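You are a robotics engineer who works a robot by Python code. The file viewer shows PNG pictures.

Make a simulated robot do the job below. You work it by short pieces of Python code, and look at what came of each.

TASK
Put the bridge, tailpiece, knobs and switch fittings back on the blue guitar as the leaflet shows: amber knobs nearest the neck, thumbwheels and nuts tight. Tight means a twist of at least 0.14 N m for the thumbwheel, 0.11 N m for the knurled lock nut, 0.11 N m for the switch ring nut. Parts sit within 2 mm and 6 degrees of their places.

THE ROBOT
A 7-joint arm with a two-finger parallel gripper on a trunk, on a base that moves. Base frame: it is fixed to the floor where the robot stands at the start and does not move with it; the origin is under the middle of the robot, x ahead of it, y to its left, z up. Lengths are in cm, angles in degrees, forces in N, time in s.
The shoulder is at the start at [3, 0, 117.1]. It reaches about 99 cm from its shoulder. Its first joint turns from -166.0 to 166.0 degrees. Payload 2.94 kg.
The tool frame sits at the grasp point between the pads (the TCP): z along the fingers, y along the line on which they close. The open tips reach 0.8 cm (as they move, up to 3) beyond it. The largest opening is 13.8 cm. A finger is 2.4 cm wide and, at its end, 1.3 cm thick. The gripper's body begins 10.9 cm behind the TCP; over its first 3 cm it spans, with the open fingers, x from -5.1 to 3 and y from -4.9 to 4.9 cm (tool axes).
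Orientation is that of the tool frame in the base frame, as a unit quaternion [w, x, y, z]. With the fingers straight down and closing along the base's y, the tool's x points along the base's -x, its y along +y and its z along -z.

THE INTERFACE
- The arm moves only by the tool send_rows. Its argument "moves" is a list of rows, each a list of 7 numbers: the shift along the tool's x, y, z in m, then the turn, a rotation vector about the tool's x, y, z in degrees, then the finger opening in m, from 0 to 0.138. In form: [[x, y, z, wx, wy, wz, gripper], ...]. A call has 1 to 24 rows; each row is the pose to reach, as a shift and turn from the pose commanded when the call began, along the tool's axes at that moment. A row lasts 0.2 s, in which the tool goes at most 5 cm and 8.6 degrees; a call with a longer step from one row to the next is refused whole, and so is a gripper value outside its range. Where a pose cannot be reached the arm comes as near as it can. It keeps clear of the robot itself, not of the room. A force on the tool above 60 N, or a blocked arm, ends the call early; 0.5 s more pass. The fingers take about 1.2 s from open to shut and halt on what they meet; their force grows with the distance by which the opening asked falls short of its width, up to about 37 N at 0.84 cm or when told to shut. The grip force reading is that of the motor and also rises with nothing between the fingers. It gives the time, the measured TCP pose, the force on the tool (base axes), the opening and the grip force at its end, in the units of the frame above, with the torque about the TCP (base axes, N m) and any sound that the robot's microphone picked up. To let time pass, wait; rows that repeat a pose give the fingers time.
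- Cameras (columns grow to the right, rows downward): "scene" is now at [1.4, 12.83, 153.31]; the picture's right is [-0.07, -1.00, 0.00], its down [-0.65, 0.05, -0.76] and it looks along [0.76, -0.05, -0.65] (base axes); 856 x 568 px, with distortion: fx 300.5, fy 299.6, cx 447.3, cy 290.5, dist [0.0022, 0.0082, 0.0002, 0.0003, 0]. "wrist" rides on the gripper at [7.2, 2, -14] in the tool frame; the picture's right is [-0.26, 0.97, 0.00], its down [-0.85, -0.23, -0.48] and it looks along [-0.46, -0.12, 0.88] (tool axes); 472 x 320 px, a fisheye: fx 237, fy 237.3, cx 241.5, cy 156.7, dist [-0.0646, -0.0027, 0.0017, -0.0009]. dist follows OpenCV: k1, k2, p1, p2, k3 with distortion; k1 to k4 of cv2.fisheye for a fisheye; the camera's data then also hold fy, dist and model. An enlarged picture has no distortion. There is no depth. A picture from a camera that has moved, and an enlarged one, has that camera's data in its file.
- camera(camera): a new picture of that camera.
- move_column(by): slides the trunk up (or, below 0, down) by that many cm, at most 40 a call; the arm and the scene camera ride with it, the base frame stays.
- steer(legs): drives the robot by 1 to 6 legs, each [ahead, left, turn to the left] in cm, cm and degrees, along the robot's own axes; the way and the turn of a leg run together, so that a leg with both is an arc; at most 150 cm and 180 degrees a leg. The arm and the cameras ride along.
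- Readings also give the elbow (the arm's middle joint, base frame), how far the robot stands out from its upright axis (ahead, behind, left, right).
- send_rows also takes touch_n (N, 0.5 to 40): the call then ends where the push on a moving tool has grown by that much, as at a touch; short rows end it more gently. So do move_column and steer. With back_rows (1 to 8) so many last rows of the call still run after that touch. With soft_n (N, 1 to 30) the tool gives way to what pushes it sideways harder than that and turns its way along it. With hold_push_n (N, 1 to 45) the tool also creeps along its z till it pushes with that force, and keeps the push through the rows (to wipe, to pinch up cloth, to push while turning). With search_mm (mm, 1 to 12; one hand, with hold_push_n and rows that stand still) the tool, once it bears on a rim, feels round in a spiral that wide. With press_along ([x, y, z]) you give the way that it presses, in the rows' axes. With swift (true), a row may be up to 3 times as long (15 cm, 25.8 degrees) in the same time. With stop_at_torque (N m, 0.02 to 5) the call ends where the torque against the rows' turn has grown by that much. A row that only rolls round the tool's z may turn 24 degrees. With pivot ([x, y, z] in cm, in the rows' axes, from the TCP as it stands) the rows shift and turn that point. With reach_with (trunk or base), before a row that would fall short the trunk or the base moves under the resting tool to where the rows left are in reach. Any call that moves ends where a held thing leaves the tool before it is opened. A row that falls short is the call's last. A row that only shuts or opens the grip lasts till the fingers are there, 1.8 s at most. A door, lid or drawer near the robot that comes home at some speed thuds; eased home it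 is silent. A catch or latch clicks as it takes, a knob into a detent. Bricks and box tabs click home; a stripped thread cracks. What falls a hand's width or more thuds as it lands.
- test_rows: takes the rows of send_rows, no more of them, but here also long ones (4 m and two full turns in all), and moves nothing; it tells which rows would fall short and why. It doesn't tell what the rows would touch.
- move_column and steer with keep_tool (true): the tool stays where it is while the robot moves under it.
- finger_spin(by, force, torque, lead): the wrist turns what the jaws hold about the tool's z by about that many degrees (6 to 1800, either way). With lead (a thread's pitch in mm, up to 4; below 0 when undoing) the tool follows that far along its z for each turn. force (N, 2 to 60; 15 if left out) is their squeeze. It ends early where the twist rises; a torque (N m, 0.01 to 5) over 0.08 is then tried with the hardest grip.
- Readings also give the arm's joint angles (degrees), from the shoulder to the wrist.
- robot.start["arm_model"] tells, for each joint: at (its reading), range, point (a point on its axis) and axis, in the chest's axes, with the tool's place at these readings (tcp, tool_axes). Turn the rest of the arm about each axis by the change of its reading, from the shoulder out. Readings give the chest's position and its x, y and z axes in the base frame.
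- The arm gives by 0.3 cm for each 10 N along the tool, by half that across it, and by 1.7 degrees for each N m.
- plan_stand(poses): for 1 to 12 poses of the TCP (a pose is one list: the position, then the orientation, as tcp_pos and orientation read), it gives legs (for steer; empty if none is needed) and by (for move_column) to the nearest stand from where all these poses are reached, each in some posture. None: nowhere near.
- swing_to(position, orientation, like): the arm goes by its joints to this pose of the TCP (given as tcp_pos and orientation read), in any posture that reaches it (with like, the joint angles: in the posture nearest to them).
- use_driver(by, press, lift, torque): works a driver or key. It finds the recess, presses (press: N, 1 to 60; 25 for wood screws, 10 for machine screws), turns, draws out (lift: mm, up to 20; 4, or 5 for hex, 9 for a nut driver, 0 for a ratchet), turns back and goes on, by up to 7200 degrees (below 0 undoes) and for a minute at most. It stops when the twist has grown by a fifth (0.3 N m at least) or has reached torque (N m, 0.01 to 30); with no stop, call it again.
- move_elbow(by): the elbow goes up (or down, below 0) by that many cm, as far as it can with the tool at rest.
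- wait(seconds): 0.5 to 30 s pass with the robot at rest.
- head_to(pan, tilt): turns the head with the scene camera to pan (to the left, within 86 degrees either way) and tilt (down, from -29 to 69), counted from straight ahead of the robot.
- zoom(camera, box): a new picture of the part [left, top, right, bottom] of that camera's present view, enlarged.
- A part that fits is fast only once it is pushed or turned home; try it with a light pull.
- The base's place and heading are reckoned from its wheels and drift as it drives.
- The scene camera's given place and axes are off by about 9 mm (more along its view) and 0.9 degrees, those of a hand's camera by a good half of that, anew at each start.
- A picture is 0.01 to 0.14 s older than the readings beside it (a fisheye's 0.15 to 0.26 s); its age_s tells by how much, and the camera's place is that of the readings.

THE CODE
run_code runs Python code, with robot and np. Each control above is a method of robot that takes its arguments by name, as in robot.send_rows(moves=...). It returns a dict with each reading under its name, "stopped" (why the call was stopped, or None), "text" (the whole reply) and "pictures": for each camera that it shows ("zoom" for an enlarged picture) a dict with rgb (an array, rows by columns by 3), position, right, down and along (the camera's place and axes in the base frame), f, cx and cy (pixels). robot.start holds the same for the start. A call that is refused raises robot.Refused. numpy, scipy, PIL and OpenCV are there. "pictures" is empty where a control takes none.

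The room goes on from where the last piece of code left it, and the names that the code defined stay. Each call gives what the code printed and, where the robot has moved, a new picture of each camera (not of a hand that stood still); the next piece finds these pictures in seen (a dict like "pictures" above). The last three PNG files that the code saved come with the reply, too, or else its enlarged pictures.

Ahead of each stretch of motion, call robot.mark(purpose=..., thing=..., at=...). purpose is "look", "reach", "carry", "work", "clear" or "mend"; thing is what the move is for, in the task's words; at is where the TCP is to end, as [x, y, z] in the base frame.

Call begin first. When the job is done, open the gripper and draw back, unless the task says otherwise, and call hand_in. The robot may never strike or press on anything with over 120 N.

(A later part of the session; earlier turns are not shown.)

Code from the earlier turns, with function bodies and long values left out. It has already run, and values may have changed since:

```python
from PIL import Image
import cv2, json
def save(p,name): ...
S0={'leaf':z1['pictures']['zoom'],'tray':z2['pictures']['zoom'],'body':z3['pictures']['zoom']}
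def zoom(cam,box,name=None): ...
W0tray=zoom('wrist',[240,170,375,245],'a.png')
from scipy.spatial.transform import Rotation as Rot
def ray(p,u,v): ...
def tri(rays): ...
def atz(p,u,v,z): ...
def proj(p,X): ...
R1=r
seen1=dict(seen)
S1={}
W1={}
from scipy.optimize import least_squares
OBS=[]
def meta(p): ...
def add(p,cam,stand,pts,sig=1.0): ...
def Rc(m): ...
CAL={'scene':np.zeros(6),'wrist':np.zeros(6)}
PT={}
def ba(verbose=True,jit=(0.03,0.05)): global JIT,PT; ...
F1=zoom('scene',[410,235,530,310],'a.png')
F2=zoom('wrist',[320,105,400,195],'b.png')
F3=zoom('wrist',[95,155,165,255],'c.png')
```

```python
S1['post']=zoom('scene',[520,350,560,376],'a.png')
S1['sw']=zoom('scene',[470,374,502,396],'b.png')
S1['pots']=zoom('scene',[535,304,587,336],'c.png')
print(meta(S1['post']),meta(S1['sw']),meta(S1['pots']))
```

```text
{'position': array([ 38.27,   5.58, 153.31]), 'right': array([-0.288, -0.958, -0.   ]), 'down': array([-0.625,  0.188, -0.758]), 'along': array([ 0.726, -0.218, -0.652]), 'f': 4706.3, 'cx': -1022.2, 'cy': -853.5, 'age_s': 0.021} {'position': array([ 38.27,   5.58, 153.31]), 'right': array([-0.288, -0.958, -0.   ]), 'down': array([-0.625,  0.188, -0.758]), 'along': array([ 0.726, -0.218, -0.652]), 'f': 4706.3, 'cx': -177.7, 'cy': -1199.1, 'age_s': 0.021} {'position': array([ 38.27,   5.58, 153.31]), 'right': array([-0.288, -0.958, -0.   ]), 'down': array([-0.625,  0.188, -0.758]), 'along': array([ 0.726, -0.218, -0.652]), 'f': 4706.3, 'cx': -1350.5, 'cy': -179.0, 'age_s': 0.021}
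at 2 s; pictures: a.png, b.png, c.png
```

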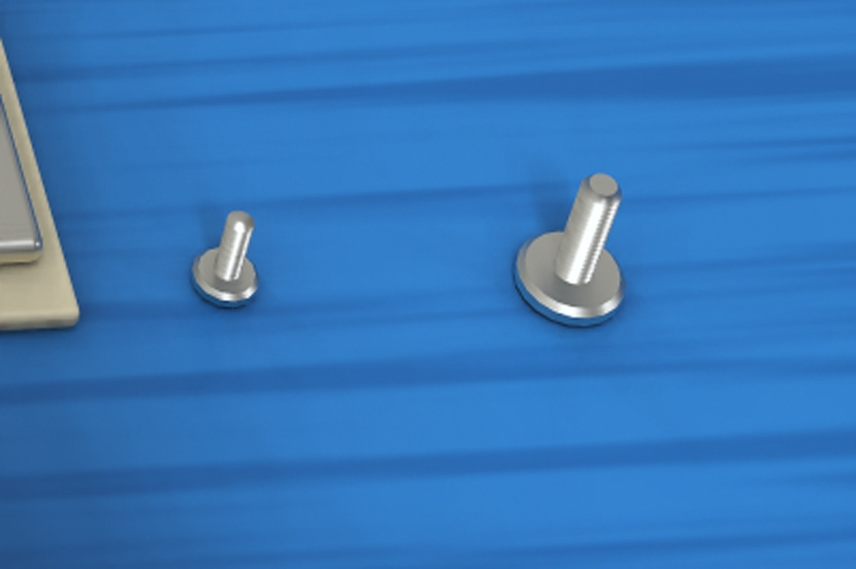

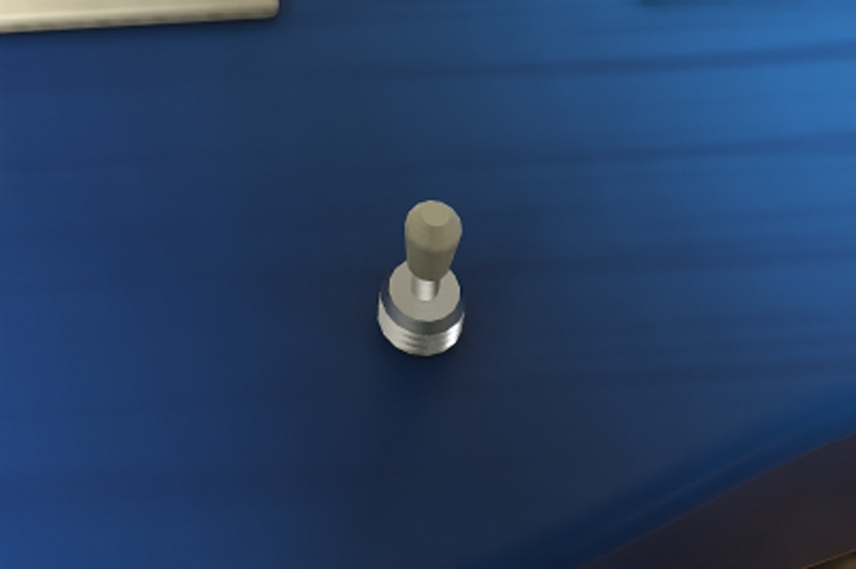

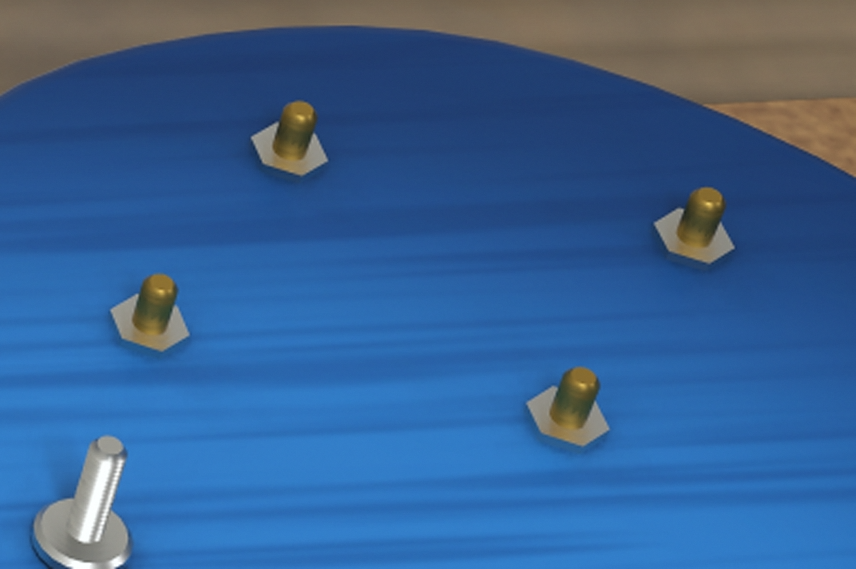

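```python
def cor(p,cam,jit=False):
    c=CAL[cam].copy()
    if jit: c=c+JIT.get((cam,tuple(p['position'])),0)
    R=Rc(p);q=dict(p);q['position']=np.array(p['position'])+R@c[:3]
    R2=R@Rot.from_rotvec(c[3:],degrees=True).as_matrix()
    q['right'],q['down'],q['along']=R2.T;return q
def Rq(q): return Rot.from_quat([q[1],q[2],q[3],q[0]])
def zon(p,u,v,xy):
    o,d=ray(p,u,v);t=((np.array(xy)[:2]-o[:2])@d[:2])/(d[:2]@d[:2]);X=o+t*d;return round(X[2],3),round(np.linalg.norm(X[:2]-np.array(xy)[:2]),3)
def wid(p,a,b,z): return round(np.linalg.norm(atz(p,*a,z)-atz(p,*b,z)),3)
p=cor(S1['post'],'scene')
print('bn top',zon(p,239,218,PT['bn_top']),'flange top',zon(p,226,273,PT['bn_top']),'fl d',wid(p,(192,272),(258,283),93.2),'d',wid(p,(221,236),(249,244),94))
print('tn top',zon(p,602,184,PT['tn_top']),'flange top',zon(p,571,270,PT['tn_top']),'fl d',wid(p,(515,262),(624,297),93.2),'d',wid(p,(567,222),(606,235),94.5))
p=cor(S1['sw'],'scene')
print('sw top',zon(p,434,214,PT['sw_top']),'bush top',zon(p,424,290,PT['sw_top']),'bush base',zon(p,420,317,PT['sw_top']),wid(p,(378,310),(465,314),93.2),wid(p,(405,226),(462,228),95.2))
p=cor(S1['pots'],'scene')
print('p1 top',zon(p,160,282,PT['p1']),'nut top',zon(p,150,322,PT['p1']),wid(p,(111,311),(189,334),93.2),wid(p,(137,296),(175,303),94))
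p=cor(S1['trayR'],'scene')
print('tw d',wid(p,(252,400),(335,392),90.4),'lock',wid(p,(462,240),(530,234),90.05),'ring',wid(p,(449,382),(543,376),90.67),'plate',wid(p,(636,153),(782,148),90.28),'knob',wid(p,(51,262),(166,272),89.6))
p=cor(S1['body'],'scene')
for uv in [(190,213),(285,209),(330,372),(226,378)]: print('pu ring',atz(p,*uv,93.4))
Rt=Rq(R1['orientation']);T=np.array(R1['tcp_pos'])
def tool(X): return Rt.inv().apply(X-T)
f1=cor(F1,'scene');f2=cor(F2,'wrist');f3=cor(F3,'wrist')
for n,a,b,f in [('L tip near',(157,507),(42,93),f2),('R tip near',(679,487),(358,25),f3),('R tip far',(661,427),(411,117),f3),('L pin',(98,407),(245,145),f2),('R pin',(750,382),(200,146),f3)]:
    X,e=tri([ray(f1,*a),ray(f,*b)]);print(n,tool(X),e)
def onplane_tool(p,u,v,ax,val,r):
    o,d=ray(p,u,v);R=Rq(r['orientation']);o=R.inv().apply(o-np.array(r['tcp_pos']));d=R.inv().apply(d);return o+d*(val-o[ax])/d[ax]
print(onplane_tool(f2,42,93,1,6.885,R1),onplane_tool(f2,50,218,1,6.885,R1),onplane_tool(f3,358,25,1,-6.885,R1),onplane_tool(f3,411,117,1,-6.885,R1))
```

```text
bn top (np.float64(94.633), np.float64(0.089)) flange top (np.float64(93.284), np.float64(0.048)) fl d 0.981 d 0.418
tn top (np.float64(95.543), np.float64(0.072)) flange top (np.float64(93.427), np.float64(0.06)) fl d 1.619 d 0.573
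sw top (np.float64(95.718), np.float64(0.035)) bush top (np.float64(93.822), np.float64(0.012)) bush base (np.float64(93.129), np.float64(0.009)) 1.224 0.787
p1 top (np.float64(94.312), np.float64(0.038)) nut top (np.float64(93.333), np.float64(0.003)) 1.329 0.632
tw d 1.807 lock 1.563 ring 2.062 plate 3.452 knob 2.737
pu ring [ 82.83 -19.47  93.4 ]
pu ring [ 81.875 -23.695  93.4  ]
pu ring [ 73.333 -21.771  93.4  ]
pu ring [ 74.235 -17.515  93.4  ]
L tip near [0.979 6.567 0.406] [0.032854342510056464, 0.032854342510033725]
R tip near [ 0.92  -7.292  0.441] [0.016163058920030386, 0.0161630589200114]
R tip far [-1.433 -7.253  0.403] [0.002875901459085224, 0.002875901459091446]
L pin [ 1.129  7.906 -3.225] [0.008941492871117408, 0.008941492871123552]
R pin [ 1.041 -8.597 -3.203] [0.015241076228229601, 0.015241076228214148]
[0.563 6.885 1.351] [-2.017  6.885  1.54 ] [ 1.195 -6.885 -0.23 ] [-1.094 -6.885 -0.175]
at 2 s; pictures: none, as the robot has not moved
```

```python
from scipy.spatial.transform import Slerp
def Rdown(yaw): return Rot.from_euler('z',yaw,degrees=True)*Rot.from_quat([0,1,0,0])
def yaw_of(R):
    y=R.apply([0,1,0]);return np.degrees(np.arctan2(-y[0],y[1]))
LAST={'r':R1}
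LOG=[]
def brief(r):
    R=Rq(r['orientation'])
    print('t',r['time_s'],'tcp',r['tcp_pos'],'yaw %.1f'%yaw_of(R),'z-axis',R.apply([0,0,1]),'F',r['wrist_force'],'Tq',r['ft_torque'],'w',r['grip_width'],'gf',r['grip_force'],'| stopped:',r['stopped'])
    print('  joints',r['joint angles'],'chest',r['chest position'])
    known=('time_s','tcp_pos','orientation','wrist_force','ft_torque','grip_width','grip_force','joint angles','elbow','trunk travel','robot x','stands out','chest','head pan')
    for l in r['text'].split('\n'):
        if not l.startswith(known): print('  >',l)
def done(r):
    LAST['r']=r;LOG.append({k:v for k,v in r.items() if k!='pictures'});brief(r);return r
def pose_now():
    r=LAST['r'];return np.array(r['tcp_pos'],float),Rq(r['orientation'])
def smooth_path(P,rad=3.0):
    P=[np.array(p,float) for p in P];out=[P[0]]
    for i in range(1,len(P)-1):
        a,b,c=P[i-1],P[i],P[i+1];la=np.linalg.norm(a-b);lc=np.linalg.norm(c-b)
        s=b+(a-b)/la*min(rad,la*0.5);e=b+(c-b)/lc*min(rad,lc*0.5)
        for t in np.linspace(0,1,12): out.append((1-t)**2*s+2*t*(1-t)*b+t*t*e)
    out.append(P[-1]);out=np.array(out)
    s=np.r_[0,np.cumsum(np.linalg.norm(np.diff(out,axis=0),axis=1))];return out,s
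def plan(way,Rend,grip,start=None,vmax=4.0,rad=3.0,turn=(0,1),g0=None,gspan=(0,1),nmin=2):
    p0,R0=start if start is not None else pose_now()
    pts,s=smooth_path([p0]+list(way),rad);L=s[-1]
    rv=(R0.inv()*Rend).as_rotvec(degrees=True) if Rend is not None else np.zeros(3)
    n=max(nmin,int(np.ceil(1.5*L/vmax)),int(np.ceil(np.sqrt(L*4))))
    while True:
        t=np.arange(1,n+1)/n;f=3*t**2-2*t**3
        X=np.array([np.interp(f*L,s,pts[:,k]) for k in range(3)]).T
        ft=np.clip((f-turn[0])/(turn[1]-turn[0]),0,1)
        g=np.full(n,grip,float) if g0 is None else g0+(grip-g0)*np.clip((f-gspan[0])/(gspan[1]-gspan[0]),0,1)
        rows=np.c_[R0.inv().apply(X-p0)/100,ft[:,None]*rv,g/100]
        if np.linalg.norm(np.diff(np.r_[np.zeros((1,3)),rows[:,3:6]],axis=0),axis=1).max()<8.3: break
        n+=1
    return rows
def go(way,Rend,grip,kw={},**k):
    rows=plan(way,Rend,grip,**k)
    assert len(rows)<=24,len(rows)
    return done(robot.send_rows(moves=rows.tolist(),**kw))
print(R1['joint angles'],R1['orientation'])
off=np.array([-0.17,0.40,-0.35])  # from the pad corners seen by both cameras
tgt=PT['tw1']+off+[0,0,6.2]
robot.mark(purpose='reach',thing='thumbwheel',at=(PT['tw1']+off+[0,0,2.7]).round(1).tolist())
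r=go([tgt+[0,0,4],tgt],Rdown(-12),3.0)
R2=r;seen2=r['pictures']
```

```text
[-21.4, 5.5, -12.6, 107.9, 1.3, 66.6, 8.4] [0.0, 0.111, 0.994, 0.0]
t 5.4 tcp [70.24, 14.32, 96.37] yaw -12.2 z-axis [ 0.     0.002 -1.   ] F [0.4, -0.2, 0.2] Tq [0.03, -0.04, -0.01] w 3.02 gf 0.0 | stopped: None
  joints [-43.5, 20.7, 2.6, 122.6, -1.5, 36.6, 46.7] chest [34.11, -6.66, 117.12]
  > joints allow a turn about the tool's z of: [180.0, -270.0]
at 5 s; pictures: scene, wrist
```

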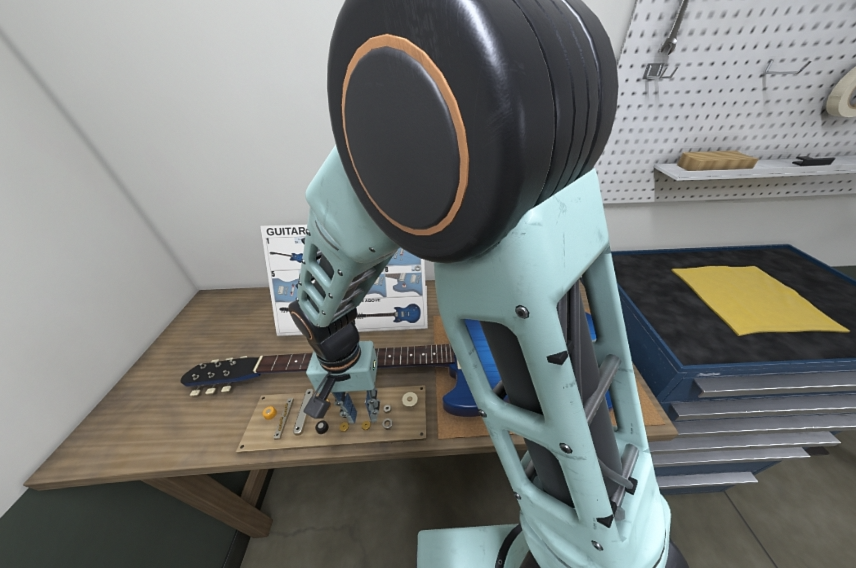

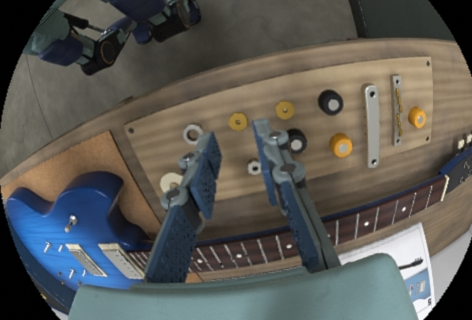

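```python
W2={};S2={}
W2['c']=zoom('wrist',[180,90,300,200],'a.png')
W2['tw']=zoom('wrist',[220,104,256,140],'b.png')
S2['f']=zoom('scene',[330,392,396,436],'c.png')
print(meta(W2['c']),meta(W2['tw']),meta(S2['f']))
```

```text
{'position': array([ 63.55,  17.84, 110.37]), 'right': array([0.462, 0.887, 0.001]), 'down': array([ 0.78 , -0.406,  0.477]), 'along': array([ 0.423, -0.22 , -0.879]), 'f': 878.4, 'cx': 242.1, 'cy': 283.7, 'age_s': 0.231} {'position': array([ 63.55,  17.84, 110.37]), 'right': array([0.462, 0.887, 0.001]), 'down': array([ 0.78 , -0.406,  0.477]), 'along': array([ 0.423, -0.22 , -0.879]), 'f': 1760.8, 'cx': 262.6, 'cy': 498.1, 'age_s': 0.231} {'position': array([ 38.32,   5.58, 153.31]), 'right': array([-0.288, -0.958,  0.   ]), 'down': array([-0.625,  0.188, -0.758]), 'along': array([ 0.726, -0.219, -0.652]), 'f': 3878.4, 'cx': 1515.0, 'cy': -1313.0, 'age_s': 0.035}
at 5 s; pictures: a.png, b.png, c.png
```

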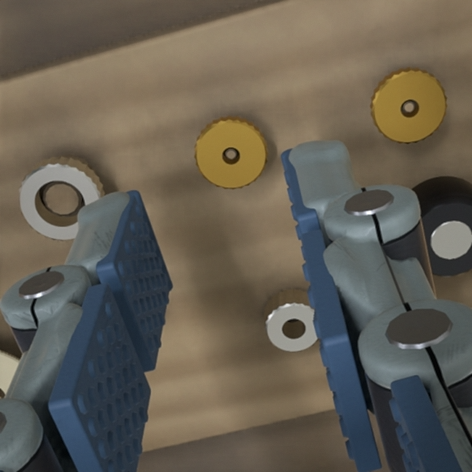

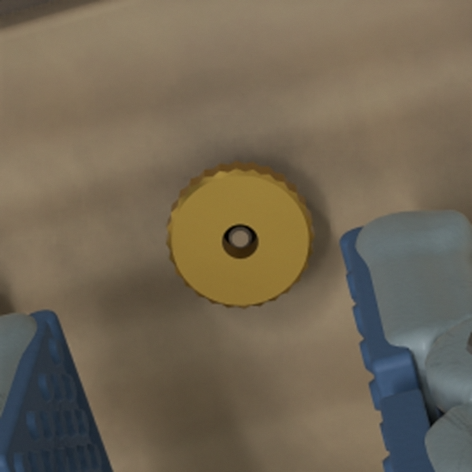

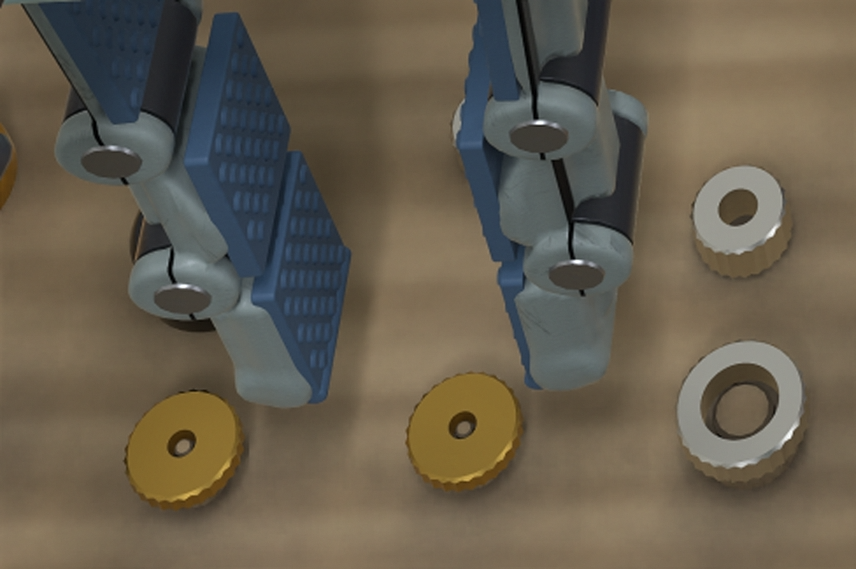

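```python
W2['L']=zoom('wrist',[310,60,435,175],'a.png')
W2['g']=zoom('wrist',[35,210,110,290],'b.png')
W2['f']=zoom('wrist',[200,108,275,178],'c.png')
print(meta(W2['L']),meta(W2['g']))
```

```text
{'position': array([ 63.55,  17.84, 110.37]), 'right': array([0.462, 0.887, 0.001]), 'down': array([ 0.78 , -0.406,  0.477]), 'along': array([ 0.423, -0.22 , -0.879]), 'f': 464.2, 'cx': -139.3, 'cy': 362.9, 'age_s': 0.231} {'position': array([ 63.55,  17.84, 110.37]), 'right': array([0.462, 0.887, 0.001]), 'down': array([ 0.78 , -0.406,  0.477]), 'along': array([ 0.423, -0.22 , -0.879]), 'f': 251.1, 'cx': 538.2, 'cy': -66.6, 'age_s': 0.231}
at 5 s; pictures: a.png, b.png, c.png
```

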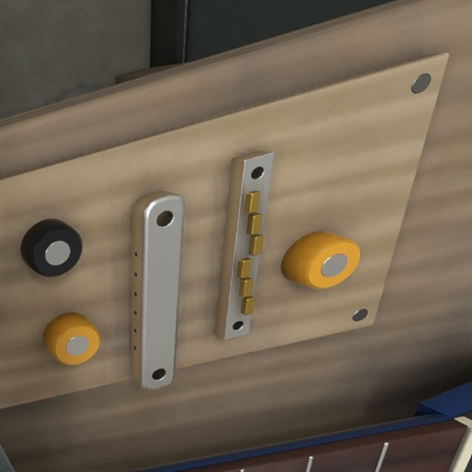

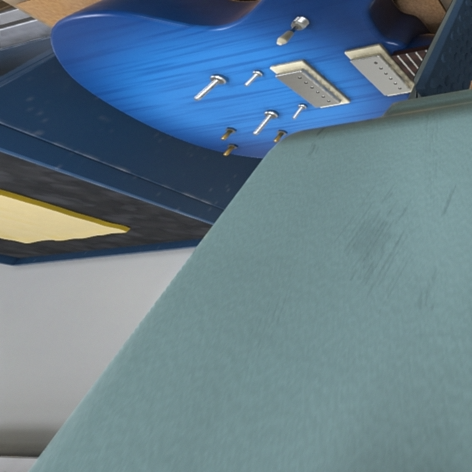

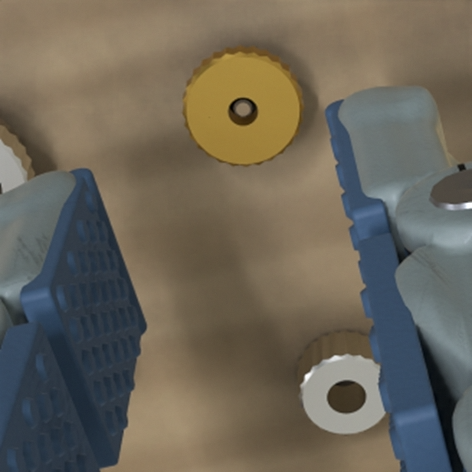

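```python
from scipy.ndimage import map_coordinates,gaussian_filter
def circ(p,uv,dist,rad,normal=(0,0,1),win=0.25,arc=None,draw=None,it=3,fixr=False,blur=0.8):
    """fit a circle of about radius rad (cm), dist cm away, lying square to normal; returns centre pixel, radius, rms"""
    img=gaussian_filter(p['rgb'].astype(float),(blur,blur,0));R=Rc(p);o=np.array(p['position'],float)
    n=np.array(normal,float);n/=np.linalg.norm(n);e1=np.cross([0,1,0] if abs(n[1])<.9 else [0,0,1],n);e1/=np.linalg.norm(e1);e2=np.cross(n,e1)
    d=R@np.array([(uv[0]-p['cx'])/p['f'],(uv[1]-p['cy'])/p['f'],1]);C=o+d/np.linalg.norm(d)*dist
    def pj(X):
        c=(X-o)@R;return np.stack([p['cx']+p['f']*c[...,0]/c[...,2],p['cy']+p['f']*c[...,1]/c[...,2]],-1)
    th=np.radians(np.arange(0,360,4.));dirs=np.cos(th)[:,None]*e1+np.sin(th)[:,None]*e2
    if arc is not None:
        q=pj(C+rad*dirs)-pj(C);a=np.degrees(np.arctan2(q[:,1],q[:,0]))
        m=np.zeros(len(th),bool)
        for a0,a1 in arc: m|=((a-a0)%360)<=(a1-a0)
        dirs=dirs[m]
    for k in range(it):
        w=win*rad*(1 if k==0 else 0.6);rs=rad+np.linspace(-w,w,61)
        U=pj(C+rs[None,:,None]*dirs[:,None,:])
        V=np.stack([map_coordinates(img[...,c],[U[...,1],U[...,0]],order=3,mode='nearest') for c in range(3)],-1)
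        G=np.linalg.norm(np.gradient(V,axis=1),axis=-1);j=G.argmax(1);ok=(j>1)&(j<59)
        E=(rs[j][:,None]*dirs)[ok];E2=np.c_[E@e1,E@e2];px=dist/p['f']
        s=least_squares(lambda x:np.r_[np.linalg.norm(E2-x[:2],axis=1)-(rad if fixr else x[2]),0],[0,0,rad],loss='cauchy',f_scale=px*0.7)
        EP=pj(C+E);C=C+s.x[0]*e1+s.x[1]*e2;rad=rad if fixr else s.x[2]
    c=pj(C)
    if draw is not None:
        sc_=draw.shape[0]/p['rgb'].shape[0]
        for q in pj(C+rad*dirs): cv2.circle(draw,(int((q[0]+.5)*sc_),int((q[1]+.5)*sc_)),1,(255,0,0),-1)
        cv2.circle(draw,(int((c[0]+.5)*sc_),int((c[1]+.5)*sc_)),2,(0,255,0),-1)
    return c,rad,np.median(np.abs(s.fun))/px
def big(p,k=2): return cv2.resize(p['rgb'],None,fx=k,fy=k,interpolation=cv2.INTER_CUBIC)
RAD=dict(tw1=.22,tw2=.22,ring=.62,lock1=.32,lock2=.32,plate=.62,black1=.56,black2=.56,amber1=.56,amber2=.56,tail_n=.34,tail_f=.34,br_n=.25,br_f=.25,scrFR=.35,scrNR=.35,scrFL=.35,scrNL=.35,poleB1=.18,poleB6=.18,poleN1=.18,poleN6=.18)
for i in range(1,7): RAD['poleB%d'%i]=RAD['poleN%d'%i]=.18
ST={};OB=[]
def station(k,r,pics,stand=1):
    ST[k]=dict(r={a:b for a,b in r.items() if a!='pictures'},w=meta(pics['wrist']),s=meta(pics['scene']),stand=stand)
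def obs(k,cam,p,pts,sig=1.0,refine=True,draw=None,quiet=False):
    for n,uv in pts.items():
        s=sig
        if refine and n in RAD and n in PT:
            c,rad,e=circ(p,uv,np.linalg.norm(PT[n]-p['position']),RAD[n],draw=draw,win=0.3)
            if not quiet: print(k,cam,n,c-np.array(uv),'r %.3f e %.2f'%(rad,e))
            if np.linalg.norm(c-uv)<max(2.0,p['f']*0.004): uv=c;s=sig*0.5
        OB.append((k,cam,(p['f'],p['cx'],p['cy']),n,uv[0],uv[1],s*max(1,p['f']/1800)))
station(0,robot.start,robot.start['pictures'],0);station(1,R1,seen1);station(2,R2,seen2)
pics={}
for d in (S0,S1,W1,{'a':W0tray}):
    for p in d.values(): pics[(tuple(p['position']),p['f'],p['cx'])]=p
for m,cam,st,n,u,v,sg in OBS:
    if n!='sw_top': obs(st,cam,pics[(tuple(m['position']),m['f'],m['cx'])],{n:(u,v)},sg,quiet=True)
obs(1,'scene',F1,{'@L tipN':(157,507),'@R tipN':(679,487),'@R tipF':(661,427),'@L pin1':(98,407),'@R pin1':(750,382),'@L pin2':(84,279),'@R pin2':(777,255)},1.2)
obs(1,'wrist',F2,{'@L tipN':(42,93),'@L tipF':(50,218),'@L pin1':(245,145)},2)
obs(1,'wrist',F3,{'@R tipN':(358,25),'@R tipF':(411,117),'@R pin1':(200,146)},2)
obs(1,'scene',S1['post'],dict(bn_top=(240,218),tn_top=(602,184)));obs(1,'scene',S1['sw'],dict(sw_top=(434,214)));obs(1,'scene',S1['pots'],dict(p1=(160,282),p2=(299.5,108),p3=(582,375),p4=(708,194),tf_top=(109,445)))
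obs(1,'wrist',W1['sw'],dict(sw_top=(195,91.5)),1.5)
d1=big(S2['f'],1);d2=big(W2['c']);d3=big(W2['L'])
obs(2,'scene',S2['f'],{'@L tipN':(324,400),'@L tipF':(350,252),'@R tipN':(528,387),'@L pin1':(182,298),'@R pin1':(576,275),'@L pin2':(110,161),'@R pin2':(538,138),'tw1':(462,425),'tw2':(181.5,444),'ring':(740,402),'lock1':(738,207)},draw=d1)
obs(2,'wrist',W2['c'],{'@L pin1':(369,200),'@R pin1':(40,284),'@L pin2':(419,327),'tw2':(409.5,107.5),'ring':(59,202),'lock2':(294,328),'black1':(451.5,241)},draw=d2)
obs(2,'wrist',W2['f'],{'@L tipN':(328,104),'@R tipN':(88,170),'@R tipF':(145,329)},2)
obs(2,'wrist',W2['tw'],{'tw1':(240,241)})
obs(2,'wrist',W2['L'],dict(black2=(57.5,253),amber1=(77.5,346),amber2=(334,265),tail_n=(165,218),tail_f=(159,374),br_n=(257.5,172.5),br_f=(238,325.5),scrFL=(360,315)),draw=d3)
obs(2,'wrist',W2['g'],dict(tn_top=(197.5,97.5),tf_top=(255.5,132.5),bn_top=(246.5,85),bf_top=(294,116.5),sw_top=(279.5,43)),1.5)
for n,d in zip('abc',(d1,d2,d3)): Image.fromarray(d).save(n+'.png')
NOM_R=Rot.from_matrix(Rc(dict(right=[-0.2588,0.9659,0],down=[-0.849,-0.2275,-0.477],along=[-0.4607,-0.1235,0.879])));NOM_P=np.array([7.2,2,-14.])
SOL={'wm':np.zeros(6),'sm':np.zeros(6),'fg':np.array([1.17,0.04,1.33,1.36,3.63,1.5,1.5,7.2]),'T':{}}
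def ba2(verbose=True,show=None,sp=0.07,sr=0.08):
    ks=sorted(ST);nk=len(ks)
    cnt={}
    for o in OB:
        if o[3][0]!='@': cnt.setdefault(o[3],set()).add((o[0] if o[1]=='wrist' else ST[o[0]]['stand'],o[1]))
    names=sorted(n for n in cnt if len(cnt[n])>=2);ob=[o for o in OB if o[3] in names or o[3][0]=='@']
    for n in names:
        if n not in PT: PT[n]=tri([ray({**{a:b for a,b in ST[o[0]][o[1][0]].items() if a!='dist'},'f':o[2][0],'cx':o[2][1],'cy':o[2][2]},o[4],o[5]) for o in ob if o[3]==n])[0]
    TR=[];TP=[]
    for k in ks:
        s=ST[k];Rw=Rot.from_matrix(Rc(s['w']))*NOM_R.inv();Rr=Rq(s['r']['orientation'])
        Rm=Rot.concatenate([Rw,Rr]).mean();TR.append(Rm);TP.append((np.array(s['r']['tcp_pos'])+np.array(s['w']['position'])-Rm.apply(NOM_P))/2)
    TR=Rot.concatenate(TR);TP=np.array(TP)
    SR=Rot.from_matrix([Rc(ST[k]['s']) for k in ks]);SP=np.array([ST[k]['s']['position'] for k in ks])
    hw=np.array([ST[k]['r']['grip_width']/2 for k in ks]);opn=hw>6.8
    ki=np.array([ks.index(o[0]) for o in ob]);isw=np.array([o[1]=='wrist' for o in ob]);ist=np.array([o[3][0]=='@' for o in ob])
    ni=np.array([0 if o[3][0]=='@' else names.index(o[3]) for o in ob]);s0=np.array([ST[o[0]]['stand']==0 for o in ob])
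    sgn=np.array([1 if o[3][1]=='L' else -1 for o in ob]);fi=np.array([['tipN','tipF','pin1','pin2'].index(o[3][3:]) if o[3][0]=='@' else 0 for o in ob])
    f=np.array([o[2][0] for o in ob]);uv=np.array([[o[4]-o[2][1],o[5]-o[2][2]] for o in ob]);sg=np.array([o[6] for o in ob])
    def res(x):
        wm,sm,dr,fg=x[:6],x[6:12],x[12:15],x[15:23];J=x[23:23+13*nk].reshape(nk,13);X=x[23+13*nk:].reshape(-1,3)[ni].copy()
        X[s0]=Rot.from_rotvec([0,0,dr[2]],degrees=True).apply(X[s0])+[dr[0],dr[1],0]
        tR=(Rot.from_rotvec(J[:,3:6],degrees=True)*TR).as_matrix();tP=TP+J[:,:3]
        Fo=np.array([[fg[0],fg[1],0],[-fg[0],fg[1],0],fg[2:5],fg[5:8]])[fi]
        Xt=np.c_[Fo[:,0],sgn*(hw[ki]+Fo[:,1]),J[ki,12]-Fo[:,2]]
        X[ist]=(np.einsum('nij,nj->ni',tR[ki],Xt)+tP[ki])[ist]
        wR=tR@(NOM_R*Rot.from_rotvec(wm[3:],degrees=True)).as_matrix();wP=tP+tR@(NOM_P+wm[:3])
        sR=(SR*Rot.from_rotvec(sm[3:]+J[:,9:12],degrees=True)).as_matrix();sP=SP+SR.apply(sm[:3]+J[:,6:9])
        cR=np.where(isw[:,None,None],wR[ki],sR[ki]);cP=np.where(isw[:,None],wP[ki],sP[ki])
        q=np.einsum('nji,nj->ni',cR,X-cP);e=(f[:,None]*q[:,:2]/q[:,2:]-uv)/sg[:,None]
        res.out=(tR,tP,sR,sP,J)
        return np.concatenate([e.ravel(),wm/[.35,.35,.45,.35,.35,.35],sm/[.6,.6,.9,.6,.6,.6],dr,(fg-[1.17,0.04,1.33,1.36,3.63,1.5,1.5,7.2])/[.04,.08,.5,.5,.5,.5,.5,1],(J[:,:12]/([sp]*3+[sr]*3+[.04]*3+[.04]*3)).ravel(),np.where(opn,(J[:,12]-0.77)/0.05,(J[:,12]-2.9)/1.0)])
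    J0=np.array([SOL['T'].get(k,{}).get('J',np.r_[np.zeros(12),0.8 if o else 2.9]) for k,o in zip(ks,opn)])
    s=least_squares(res,np.concatenate([SOL['wm'],SOL['sm'],SOL.get('dr',np.zeros(3)),SOL['fg'],J0.ravel(),np.array([PT[n] for n in names]).ravel()]),loss='soft_l1',f_scale=2,max_nfev=30)
    res(s.x);tR,tP,sR,sP,J=res.out;sd=np.sqrt(np.diag(np.linalg.inv(s.jac.T@s.jac)))
    SOL.update(wm=s.x[:6],sm=s.x[6:12],dr=s.x[12:15],fg=s.x[15:23])
    for i,k in enumerate(ks): SOL['T'][k]=dict(R=Rot.from_matrix(tR[i]),p=tP[i],sR=sR[i],sP=sP[i],J=J[i],reach=J[i,12])
    PT.update({n:x for n,x in zip(names,s.x[23+13*nk:].reshape(-1,3))});e=s.fun[:2*len(ob)].reshape(-1,2)
    if verbose:
        print('wm',s.x[:6],sd[:6]);print('sm',s.x[6:12],'drift',s.x[12:15]);print('fg',s.x[15:23],'rms',np.sqrt((e**2).mean()))
        for i,k in list(enumerate(ks))[-4:]: print('st',k,tP[i],'J',J[i,:6],'reach %.3f w %.2f'%(J[i,12],2*hw[i]))
        for n,q in zip(names,sd[23+13*nk:].reshape(-1,3)):
            if show is None or n in show: print(n,PT[n],q,len(cnt[n]))
        for o,q in zip(ob,e):
            if np.abs(q).max()>2.5: print('big',o[0],o[1],o[3],q)
def cam(p,k,which):
    T=SOL['T'][k];q=dict(p)
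    if which=='wrist':
        R=(T['R']*NOM_R*Rot.from_rotvec(SOL['wm'][3:],degrees=True)).as_matrix();q['position']=T['p']+T['R'].apply(NOM_P+SOL['wm'][:3])
    else: R=T['sR'];q['position']=T['sP']
    q['right'],q['down'],q['along']=R.T;return q
ba2()
```

```text
Traceback (most recent call last):
  File "code18", line 44, in <module>
    station(0,robot.start,robot.start['pictures'],0);station(1,R1,seen1);station(2,R2,seen2)
                                                                         ~~~~~~~^^^^^^^^^^^^
  File "code18", line 35, in station
    ST[k]=dict(r={a:b for a,b in r.items() if a!='pictures'},w=meta(pics['wrist']),s=meta(pics['scene']),stand=stand)
                                                                    ~~~~^^^^^^^^^
KeyError: 'wrist'
at 5 s; pictures: none, as the robot has not moved
```

```python
station(2,R2,dict(wrist=W2['c'],scene=S2['f']))
pics={}
for d in (S0,S1,W1,{'a':W0tray}):
    for p in d.values(): pics[(tuple(p['position']),p['f'],p['cx'])]=p
for m,cm,st,n,u,v,sg in OBS:
    if n!='sw_top': obs(st,cm,pics[(tuple(m['position']),m['f'],m['cx'])],{n:(u,v)},sg,quiet=True)
obs(1,'scene',F1,{'@L tipN':(157,507),'@R tipN':(679,487),'@R tipF':(661,427),'@L pin1':(98,407),'@R pin1':(750,382),'@L pin2':(84,279),'@R pin2':(777,255)},1.2)
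obs(1,'wrist',F2,{'@L tipN':(42,93),'@L tipF':(50,218),'@L pin1':(245,145)},2)
obs(1,'wrist',F3,{'@R tipN':(358,25),'@R tipF':(411,117),'@R pin1':(200,146)},2)
obs(1,'scene',S1['post'],dict(bn_top=(240,218),tn_top=(602,184)));obs(1,'scene',S1['sw'],dict(sw_top=(434,214)));obs(1,'scene',S1['pots'],dict(p1=(160,282),p2=(299.5,108),p3=(582,375),p4=(708,194),tf_top=(109,445)))
obs(1,'wrist',W1['sw'],dict(sw_top=(195,91.5)),1.5)
d1=big(S2['f'],1);d2=big(W2['c']);d3=big(W2['L'])
obs(2,'scene',S2['f'],{'@L tipN':(324,400),'@L tipF':(350,252),'@R tipN':(528,387),'@L pin1':(182,298),'@R pin1':(576,275),'@L pin2':(110,161),'@R pin2':(538,138),'tw1':(462,425),'tw2':(181.5,444),'ring':(740,402),'lock1':(738,207)},draw=d1)
obs(2,'wrist',W2['c'],{'@L pin1':(369,200),'@R pin1':(40,284),'@L pin2':(419,327),'tw2':(409.5,107.5),'ring':(59,202),'lock2':(294,328),'black1':(451.5,241)},draw=d2)
obs(2,'wrist',W2['f'],{'@L tipN':(328,104),'@R tipN':(88,170),'@R tipF':(145,329)},2)
obs(2,'wrist',W2['tw'],{'tw1':(240,241)})
obs(2,'wrist',W2['L'],dict(black2=(57.5,253),amber1=(77.5,346),amber2=(334,265),tail_n=(165,218),tail_f=(159,374),br_n=(257.5,172.5),br_f=(238,325.5),scrFL=(360,315)),draw=d3)
obs(2,'wrist',W2['g'],dict(tn_top=(197.5,97.5),tf_top=(255.5,132.5),bn_top=(246.5,85),bf_top=(294,116.5),sw_top=(279.5,43)),1.5)
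for n,d in zip('abc',(d1,d2,d3)): Image.fromarray(d).save(n+'.png')
NOM_R=Rot.from_matrix(Rc(dict(right=[-0.2588,0.9659,0],down=[-0.849,-0.2275,-0.477],along=[-0.4607,-0.1235,0.879])));NOM_P=np.array([7.2,2,-14.])
SOL={'wm':np.zeros(6),'sm':np.zeros(6),'fg':np.array([1.17,0.04,1.33,1.36,3.63,1.5,1.5,7.2]),'T':{}}
def ba2(verbose=True,show=None,sp=0.07,sr=0.08):
    ks=sorted(ST);nk=len(ks)
    cnt={}
    for o in OB:
        if o[3][0]!='@': cnt.setdefault(o[3],set()).add((o[0] if o[1]=='wrist' else ST[o[0]]['stand'],o[1]))
    names=sorted(n for n in cnt if len(cnt[n])>=2);ob=[o for o in OB if o[3] in names or o[3][0]=='@']
    for n in names:
        if n not in PT: PT[n]=tri([ray({**{a:b for a,b in ST[o[0]][o[1][0]].items() if a!='dist'},'f':o[2][0],'cx':o[2][1],'cy':o[2][2]},o[4],o[5]) for o in ob if o[3]==n])[0]
    TR=[];TP=[]
    for k in ks:
        s=ST[k];Rw=Rot.from_matrix(Rc(s['w']))*NOM_R.inv();Rr=Rq(s['r']['orientation'])
        Rm=Rot.concatenate([Rw,Rr]).mean();TR.append(Rm);TP.append((np.array(s['r']['tcp_pos'])+np.array(s['w']['position'])-Rm.apply(NOM_P))/2)
    TR=Rot.concatenate(TR);TP=np.array(TP)
    SR=Rot.from_matrix([Rc(ST[k]['s']) for k in ks]);SP=np.array([ST[k]['s']['position'] for k in ks])
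    hw=np.array([ST[k]['r']['grip_width']/2 for k in ks]);opn=hw>6.8
    ki=np.array([ks.index(o[0]) for o in ob]);isw=np.array([o[1]=='wrist' for o in ob]);ist=np.array([o[3][0]=='@' for o in ob])
    ni=np.array([0 if o[3][0]=='@' else names.index(o[3]) for o in ob]);s0=np.array([ST[o[0]]['stand']==0 for o in ob])
    sgn=np.array([1 if o[3][1]=='L' else -1 for o in ob]);fi=np.array([['tipN','tipF','pin1','pin2'].index(o[3][3:]) if o[3][0]=='@' else 0 for o in ob])
    f=np.array([o[2][0] for o in ob]);uv=np.array([[o[4]-o[2][1],o[5]-o[2][2]] for o in ob]);sg=np.array([o[6] for o in ob])
    def res(x):
        wm,sm,dr,fg=x[:6],x[6:12],x[12:15],x[15:23];J=x[23:23+13*nk].reshape(nk,13);X=x[23+13*nk:].reshape(-1,3)[ni].copy()
        X[s0]=Rot.from_rotvec([0,0,dr[2]],degrees=True).apply(X[s0])+[dr[0],dr[1],0]
        tR=(Rot.from_rotvec(J[:,3:6],degrees=True)*TR).as_matrix();tP=TP+J[:,:3]
        Fo=np.array([[fg[0],fg[1],0],[-fg[0],fg[1],0],fg[2:5],fg[5:8]])[fi]
        Xt=np.c_[Fo[:,0],sgn*(hw[ki]+Fo[:,1]),J[ki,12]-Fo[:,2]]
        X[ist]=(np.einsum('nij,nj->ni',tR[ki],Xt)+tP[ki])[ist]
        wR=tR@(NOM_R*Rot.from_rotvec(wm[3:],degrees=True)).as_matrix();wP=tP+tR@(NOM_P+wm[:3])
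        sR=(SR*Rot.from_rotvec(sm[3:]+J[:,9:12],degrees=True)).as_matrix();sP=SP+SR.apply(sm[:3]+J[:,6:9])
        cR=np.where(isw[:,None,None],wR[ki],sR[ki]);cP=np.where(isw[:,None],wP[ki],sP[ki])
        q=np.einsum('nji,nj->ni',cR,X-cP);e=(f[:,None]*q[:,:2]/q[:,2:]-uv)/sg[:,None]
        res.out=(tR,tP,sR,sP,J)
        return np.concatenate([e.ravel(),wm/[.35,.35,.45,.35,.35,.35],sm/[.6,.6,.9,.6,.6,.6],dr,(fg-[1.17,0.04,1.33,1.36,3.63,1.5,1.5,7.2])/[.04,.08,.5,.5,.5,.5,.5,1],(J[:,:12]/([sp]*3+[sr]*3+[.04]*3+[.04]*3)).ravel(),np.where(opn,(J[:,12]-0.77)/0.05,(J[:,12]-2.9)/1.0)])
    J0=np.array([SOL['T'].get(k,{}).get('J',np.r_[np.zeros(12),0.8 if o else 2.9]) for k,o in zip(ks,opn)])
    s=least_squares(res,np.concatenate([SOL['wm'],SOL['sm'],SOL.get('dr',np.zeros(3)),SOL['fg'],J0.ravel(),np.array([PT[n] for n in names]).ravel()]),loss='soft_l1',f_scale=2,max_nfev=30)
    res(s.x);tR,tP,sR,sP,J=res.out;sd=np.sqrt(np.diag(np.linalg.inv(s.jac.T@s.jac)))
    SOL.update(wm=s.x[:6],sm=s.x[6:12],dr=s.x[12:15],fg=s.x[15:23])
    for i,k in enumerate(ks): SOL['T'][k]=dict(R=Rot.from_matrix(tR[i]),p=tP[i],sR=sR[i],sP=sP[i],J=J[i],reach=J[i,12])
    PT.update({n:x for n,x in zip(names,s.x[23+13*nk:].reshape(-1,3))});e=s.fun[:2*len(ob)].reshape(-1,2)
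    if verbose:
        print('wm',s.x[:6],sd[:6]);print('sm',s.x[6:12],'drift',s.x[12:15]);print('fg',s.x[15:23],'rms',np.sqrt((e**2).mean()))
        for i,k in list(enumerate(ks))[-4:]: print('st',k,tP[i],'J',J[i,:6],'reach %.3f w %.2f'%(J[i,12],2*hw[i]))
        for n,q in zip(names,sd[23+13*nk:].reshape(-1,3)):
            if show is None or n in show: print(n,PT[n],q,len(cnt[n]))
        for o,q in zip(ob,e):
            if np.abs(q).max()>2.5: print('big',o[0],o[1],o[3],q)
def cam(p,k,which):
    T=SOL['T'][k];q=dict(p)
    if which=='wrist':
        R=(T['R']*NOM_R*Rot.from_rotvec(SOL['wm'][3:],degrees=True)).as_matrix();q['position']=T['p']+T['R'].apply(NOM_P+SOL['wm'][:3])
    else: R=T['sR'];q['position']=T['sP']
    q['right'],q['down'],q['along']=R.T;return q
ba2()
```

```text
2 scene tw1 [ 0.186 -0.184] r 0.225 e 0.08
2 scene tw2 [-0.268 -0.88 ] r 0.225 e 0.08
2 scene ring [-0.631 -1.164] r 0.633 e 0.01
2 scene lock1 [-0.414 -0.074] r 0.334 e 0.10
2 wrist tw2 [-0.179  0.542] r 0.214 e 0.05
2 wrist ring [0.403 1.609] r 0.612 e 0.01
2 wrist lock2 [-0.61   0.483] r 0.321 e 0.07
2 wrist black1 [-0.339 -1.34 ] r 0.531 e 0.13
2 wrist tw1 [-0.272  0.269] r 0.217 e 0.11
2 wrist black2 [-0.362 -0.243] r 0.535 e 0.07
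2 wrist amber1 [-0.472 -0.677] r 0.527 e 0.12
2 wrist amber2 [-0.482  0.049] r 0.543 e 0.05
2 wrist tail_n [-0.778  0.175] r 0.324 e 0.07
2 wrist tail_f [-0.682 -0.295] r 0.316 e 0.19
2 wrist br_n [-0.803 -0.121] r 0.230 e 0.12
2 wrist br_f [-0.557 -0.607] r 0.229 e 0.12
2 wrist scrFL [-0.386 -0.348] r 0.341 e 0.04
wm [ 0.353  0.348 -0.162 -0.38   0.18   0.498] [0.044 0.036 0.067 0.112 0.124 0.072]
sm [-0.279  0.968 -0.424 -0.301 -0.569 -0.465] drift [-0.189 -0.179  0.014]
fg [1.194 0.065 1.331 1.412 3.668 1.31  1.503 7.688] rms 0.5390173216663965
st 0 [ 42.802   6.746 114.659] J [-0.013 -0.028 -0.067 -0.046  0.064 -0.023] reach 0.770 w 13.77
st 1 [ 77.265  -9.447 114.644] J [ 0.034  0.002 -0.045 -0.019  0.032  0.037] reach 0.769 w 13.77
st 2 [70.191 14.359 96.545] J [-0.007  0.015  0.178 -0.01  -0.189 -0.023] reach 2.985 w 3.02
amber1 [77.583 23.097 90.219] [0.076 0.074 0.135] 5
amber2 [79.029 34.57  90.204] [0.102 0.102 0.161] 3
bf_top [ 80.757 -25.663  93.873] [0.106 0.114 0.153] 4
black1 [74.823 18.555 90.184] [0.069 0.065 0.128] 4
black2 [72.565 23.553 90.214] [0.073 0.073 0.133] 5
bn_top [ 73.457 -24.052  93.99 ] [0.087 0.097 0.131] 4
br_f [80.592 30.63  89.669] [0.11  0.096 0.169] 4
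br_n [73.43  32.234 89.596] [0.089 0.094 0.154] 3
lock1 [72.849  9.791 89.701] [0.066 0.058 0.124] 4
lock2 [75.622 13.62  89.688] [0.067 0.061 0.125] 5
p1 [ 84.106 -34.387  93.5  ] [0.258 0.226 0.306] 2
p2 [ 87.229 -38.98   93.49 ] [0.289 0.261 0.321] 2
p3 [ 80.221 -40.177  93.476] [0.234 0.246 0.295] 2
p4 [ 83.473 -44.911  93.317] [0.265 0.285 0.315] 2
plate [73.5    4.608 89.847] [0.066 0.058 0.122] 4
poleB1 [ 75.78  -18.875  93.37 ] [0.079 0.083 0.128] 2
poleB6 [ 80.694 -19.941  93.338] [0.096 0.094 0.149] 2
poleN1 [77.835 -9.246 93.401] [0.074 0.066 0.128] 2
poleN6 [ 82.752 -10.308  93.364] [0.09  0.072 0.147] 2
ring [69.172 10.165 90.29 ] [0.062 0.057 0.117] 5
scrFL [83.523 36.704 88.937] [0.116 0.112 0.174] 3
scrFR [75.995  1.402 88.759] [0.071 0.06  0.128] 4
scrNR [65.593  3.665 88.828] [0.082 0.059 0.153] 3
sw_top [ 70.057 -12.081  95.182] [0.075 0.074 0.131] 3
tail_f [81.326 26.438 90.033] [0.115 0.088 0.17 ] 4
tail_n [73.344 28.182 90.019] [0.088 0.086 0.155] 4
tf_top [ 80.064 -30.872  94.786] [0.139 0.137 0.174] 3
tn_top [ 71.976 -29.092  94.843] [0.091 0.106 0.13 ] 4
tw1 [70.118 14.558 90.098] [0.064 0.06  0.121] 4
tw2 [71.059 18.948 90.129] [0.067 0.065 0.127] 5
big 0 wrist lock2 [0.739 3.33 ]
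at 5 s; pictures: a.png, b.png, c.png
```

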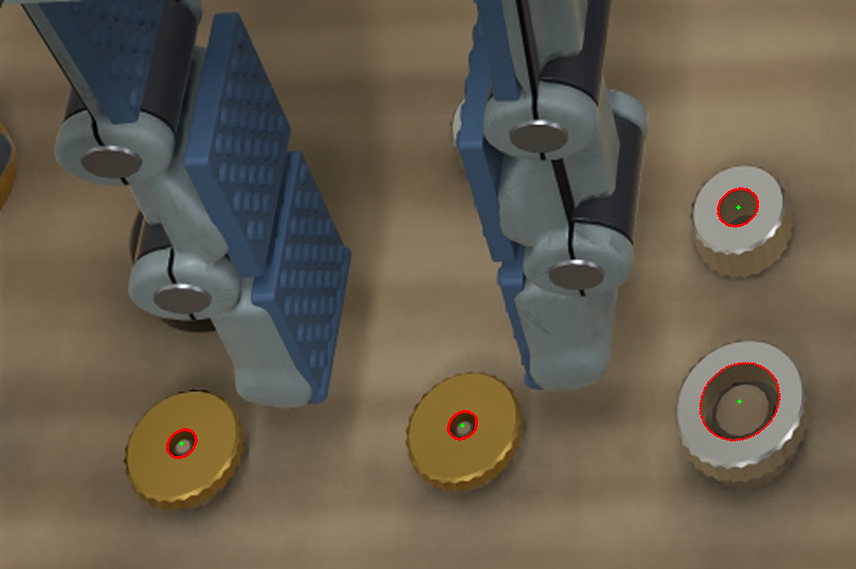

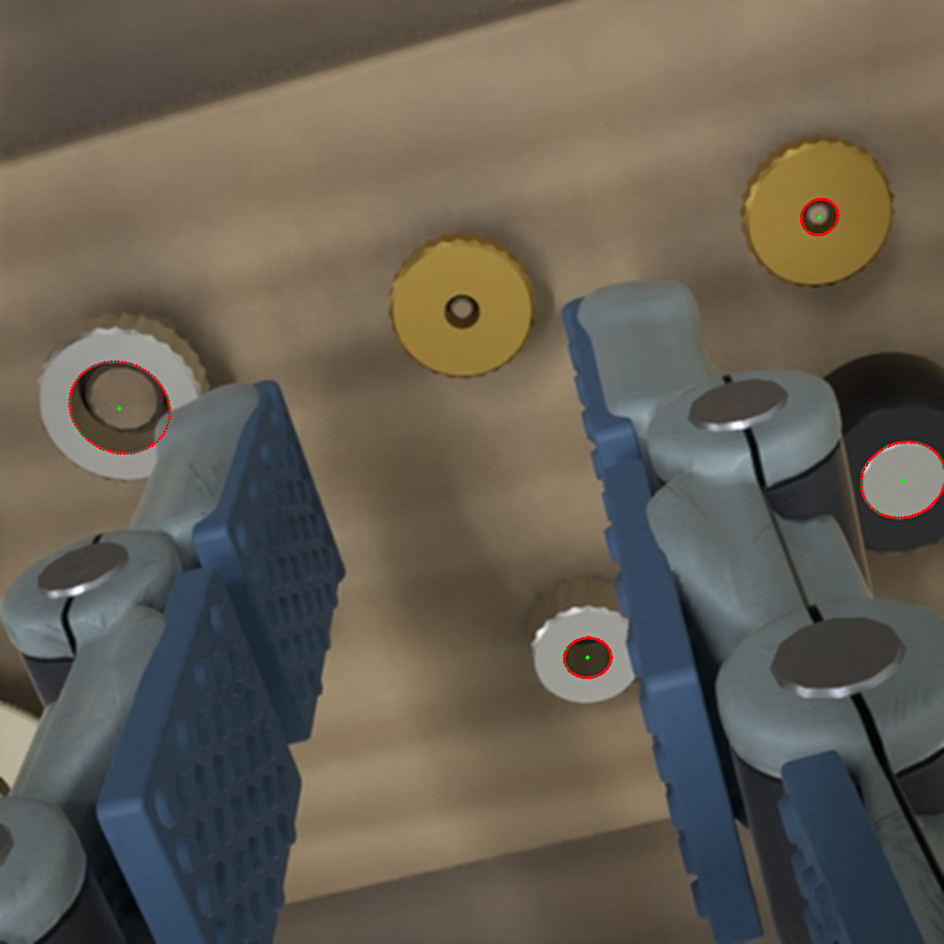

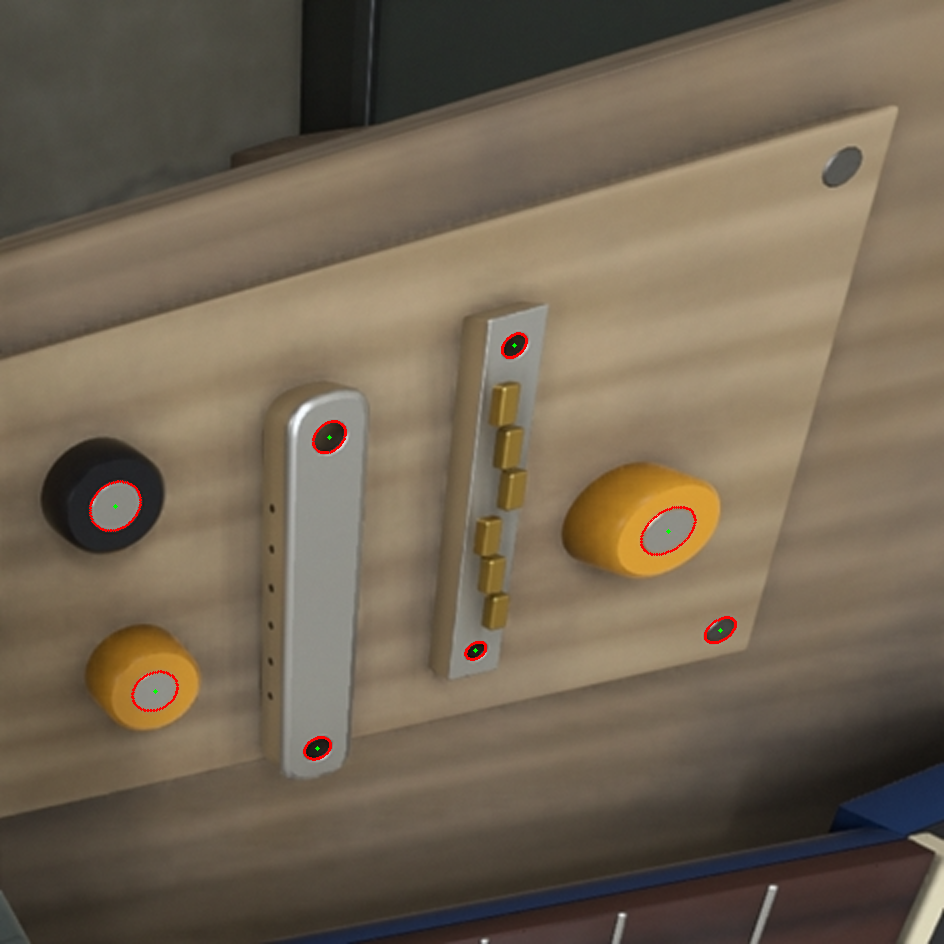

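```python
def nrm(p,c): return np.array([(c[0]-p['cx'])/p['f'],(c[1]-p['cy'])/p['f']])*1000
for box in ([300,70,370,140],[200,20,400,220],[100,0,420,320],[322,90,346,114]):
    p=zoom('wrist',box);q=cam(p,2,'wrist');uv=proj(q,PT['black2'])
    c,rad,e=circ(p,uv,np.linalg.norm(PT['black2']-q['position']),.55);print(p['f'],nrm(p,c),rad,e)
for box in ([305,410,335,440],[250,370,380,460],[150,300,480,520]):
    p=zoom('scene',box);q=cam(p,2,'scene');uv=proj(q,PT['black2'])
    c,rad,e=circ(p,uv,np.linalg.norm(PT['black2']-q['position']),.55);print(p['f'],nrm(p,c),rad,e)
def drawc(d,q,C,rad,col=(255,0,0),step=6):
    k=d.shape[0]/q['rgb'].shape[0]
    for a in np.radians(np.arange(0,360,step)):
        u=proj(q,np.array(C)+rad*np.array([np.cos(a),np.sin(a),0]));cv2.circle(d,(int((u[0]+.5)*k),int((u[1]+.5)*k)),1,col,-1)
def crop(d,q,C,h):
    k=d.shape[0]/q['rgb'].shape[0];u=(proj(q,C)*k).astype(int);return d[max(0,u[1]-h):u[1]+h,max(0,u[0]-h):u[0]+h]
out=[]
for q in (cam(S2['f'],2,'scene'),cam(W2['tw'],2,'wrist')):
    d=big(q,4);drawc(d,q,PT['tw1'],.9);drawc(d,q,PT['tw1']-[0,0,.4],.9,(0,255,0));drawc(d,q,PT['tw1']-[0,0,.4],.22,(0,255,0),15);out.append(crop(d,q,PT['tw1'],340))
Image.fromarray(np.hstack(out)).save('a.png')
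```

```text
1155.0 [ 423.44 -237.05] 0.5439290491908205 0.1345751488534359
381.1 [ 423.022 -237.317] 0.5524566001086906 0.09115390688789873
179.8 [ 422.246 -238.309] 0.5585439363883147 0.08757433110676616
1760.8 [ 423.681 -236.658] 0.5432514068493415 0.1903713872177654
4706.3 [-420.407  449.392] 0.5471407313518831 0.17130390739481735
1893.6 [-420.462  449.255] 0.550629072082804 0.07456165328784452
777.4 [-420.908  449.264] 0.5517352107035953 0.1132617701438765
at 5 s; pictures: a.png
```

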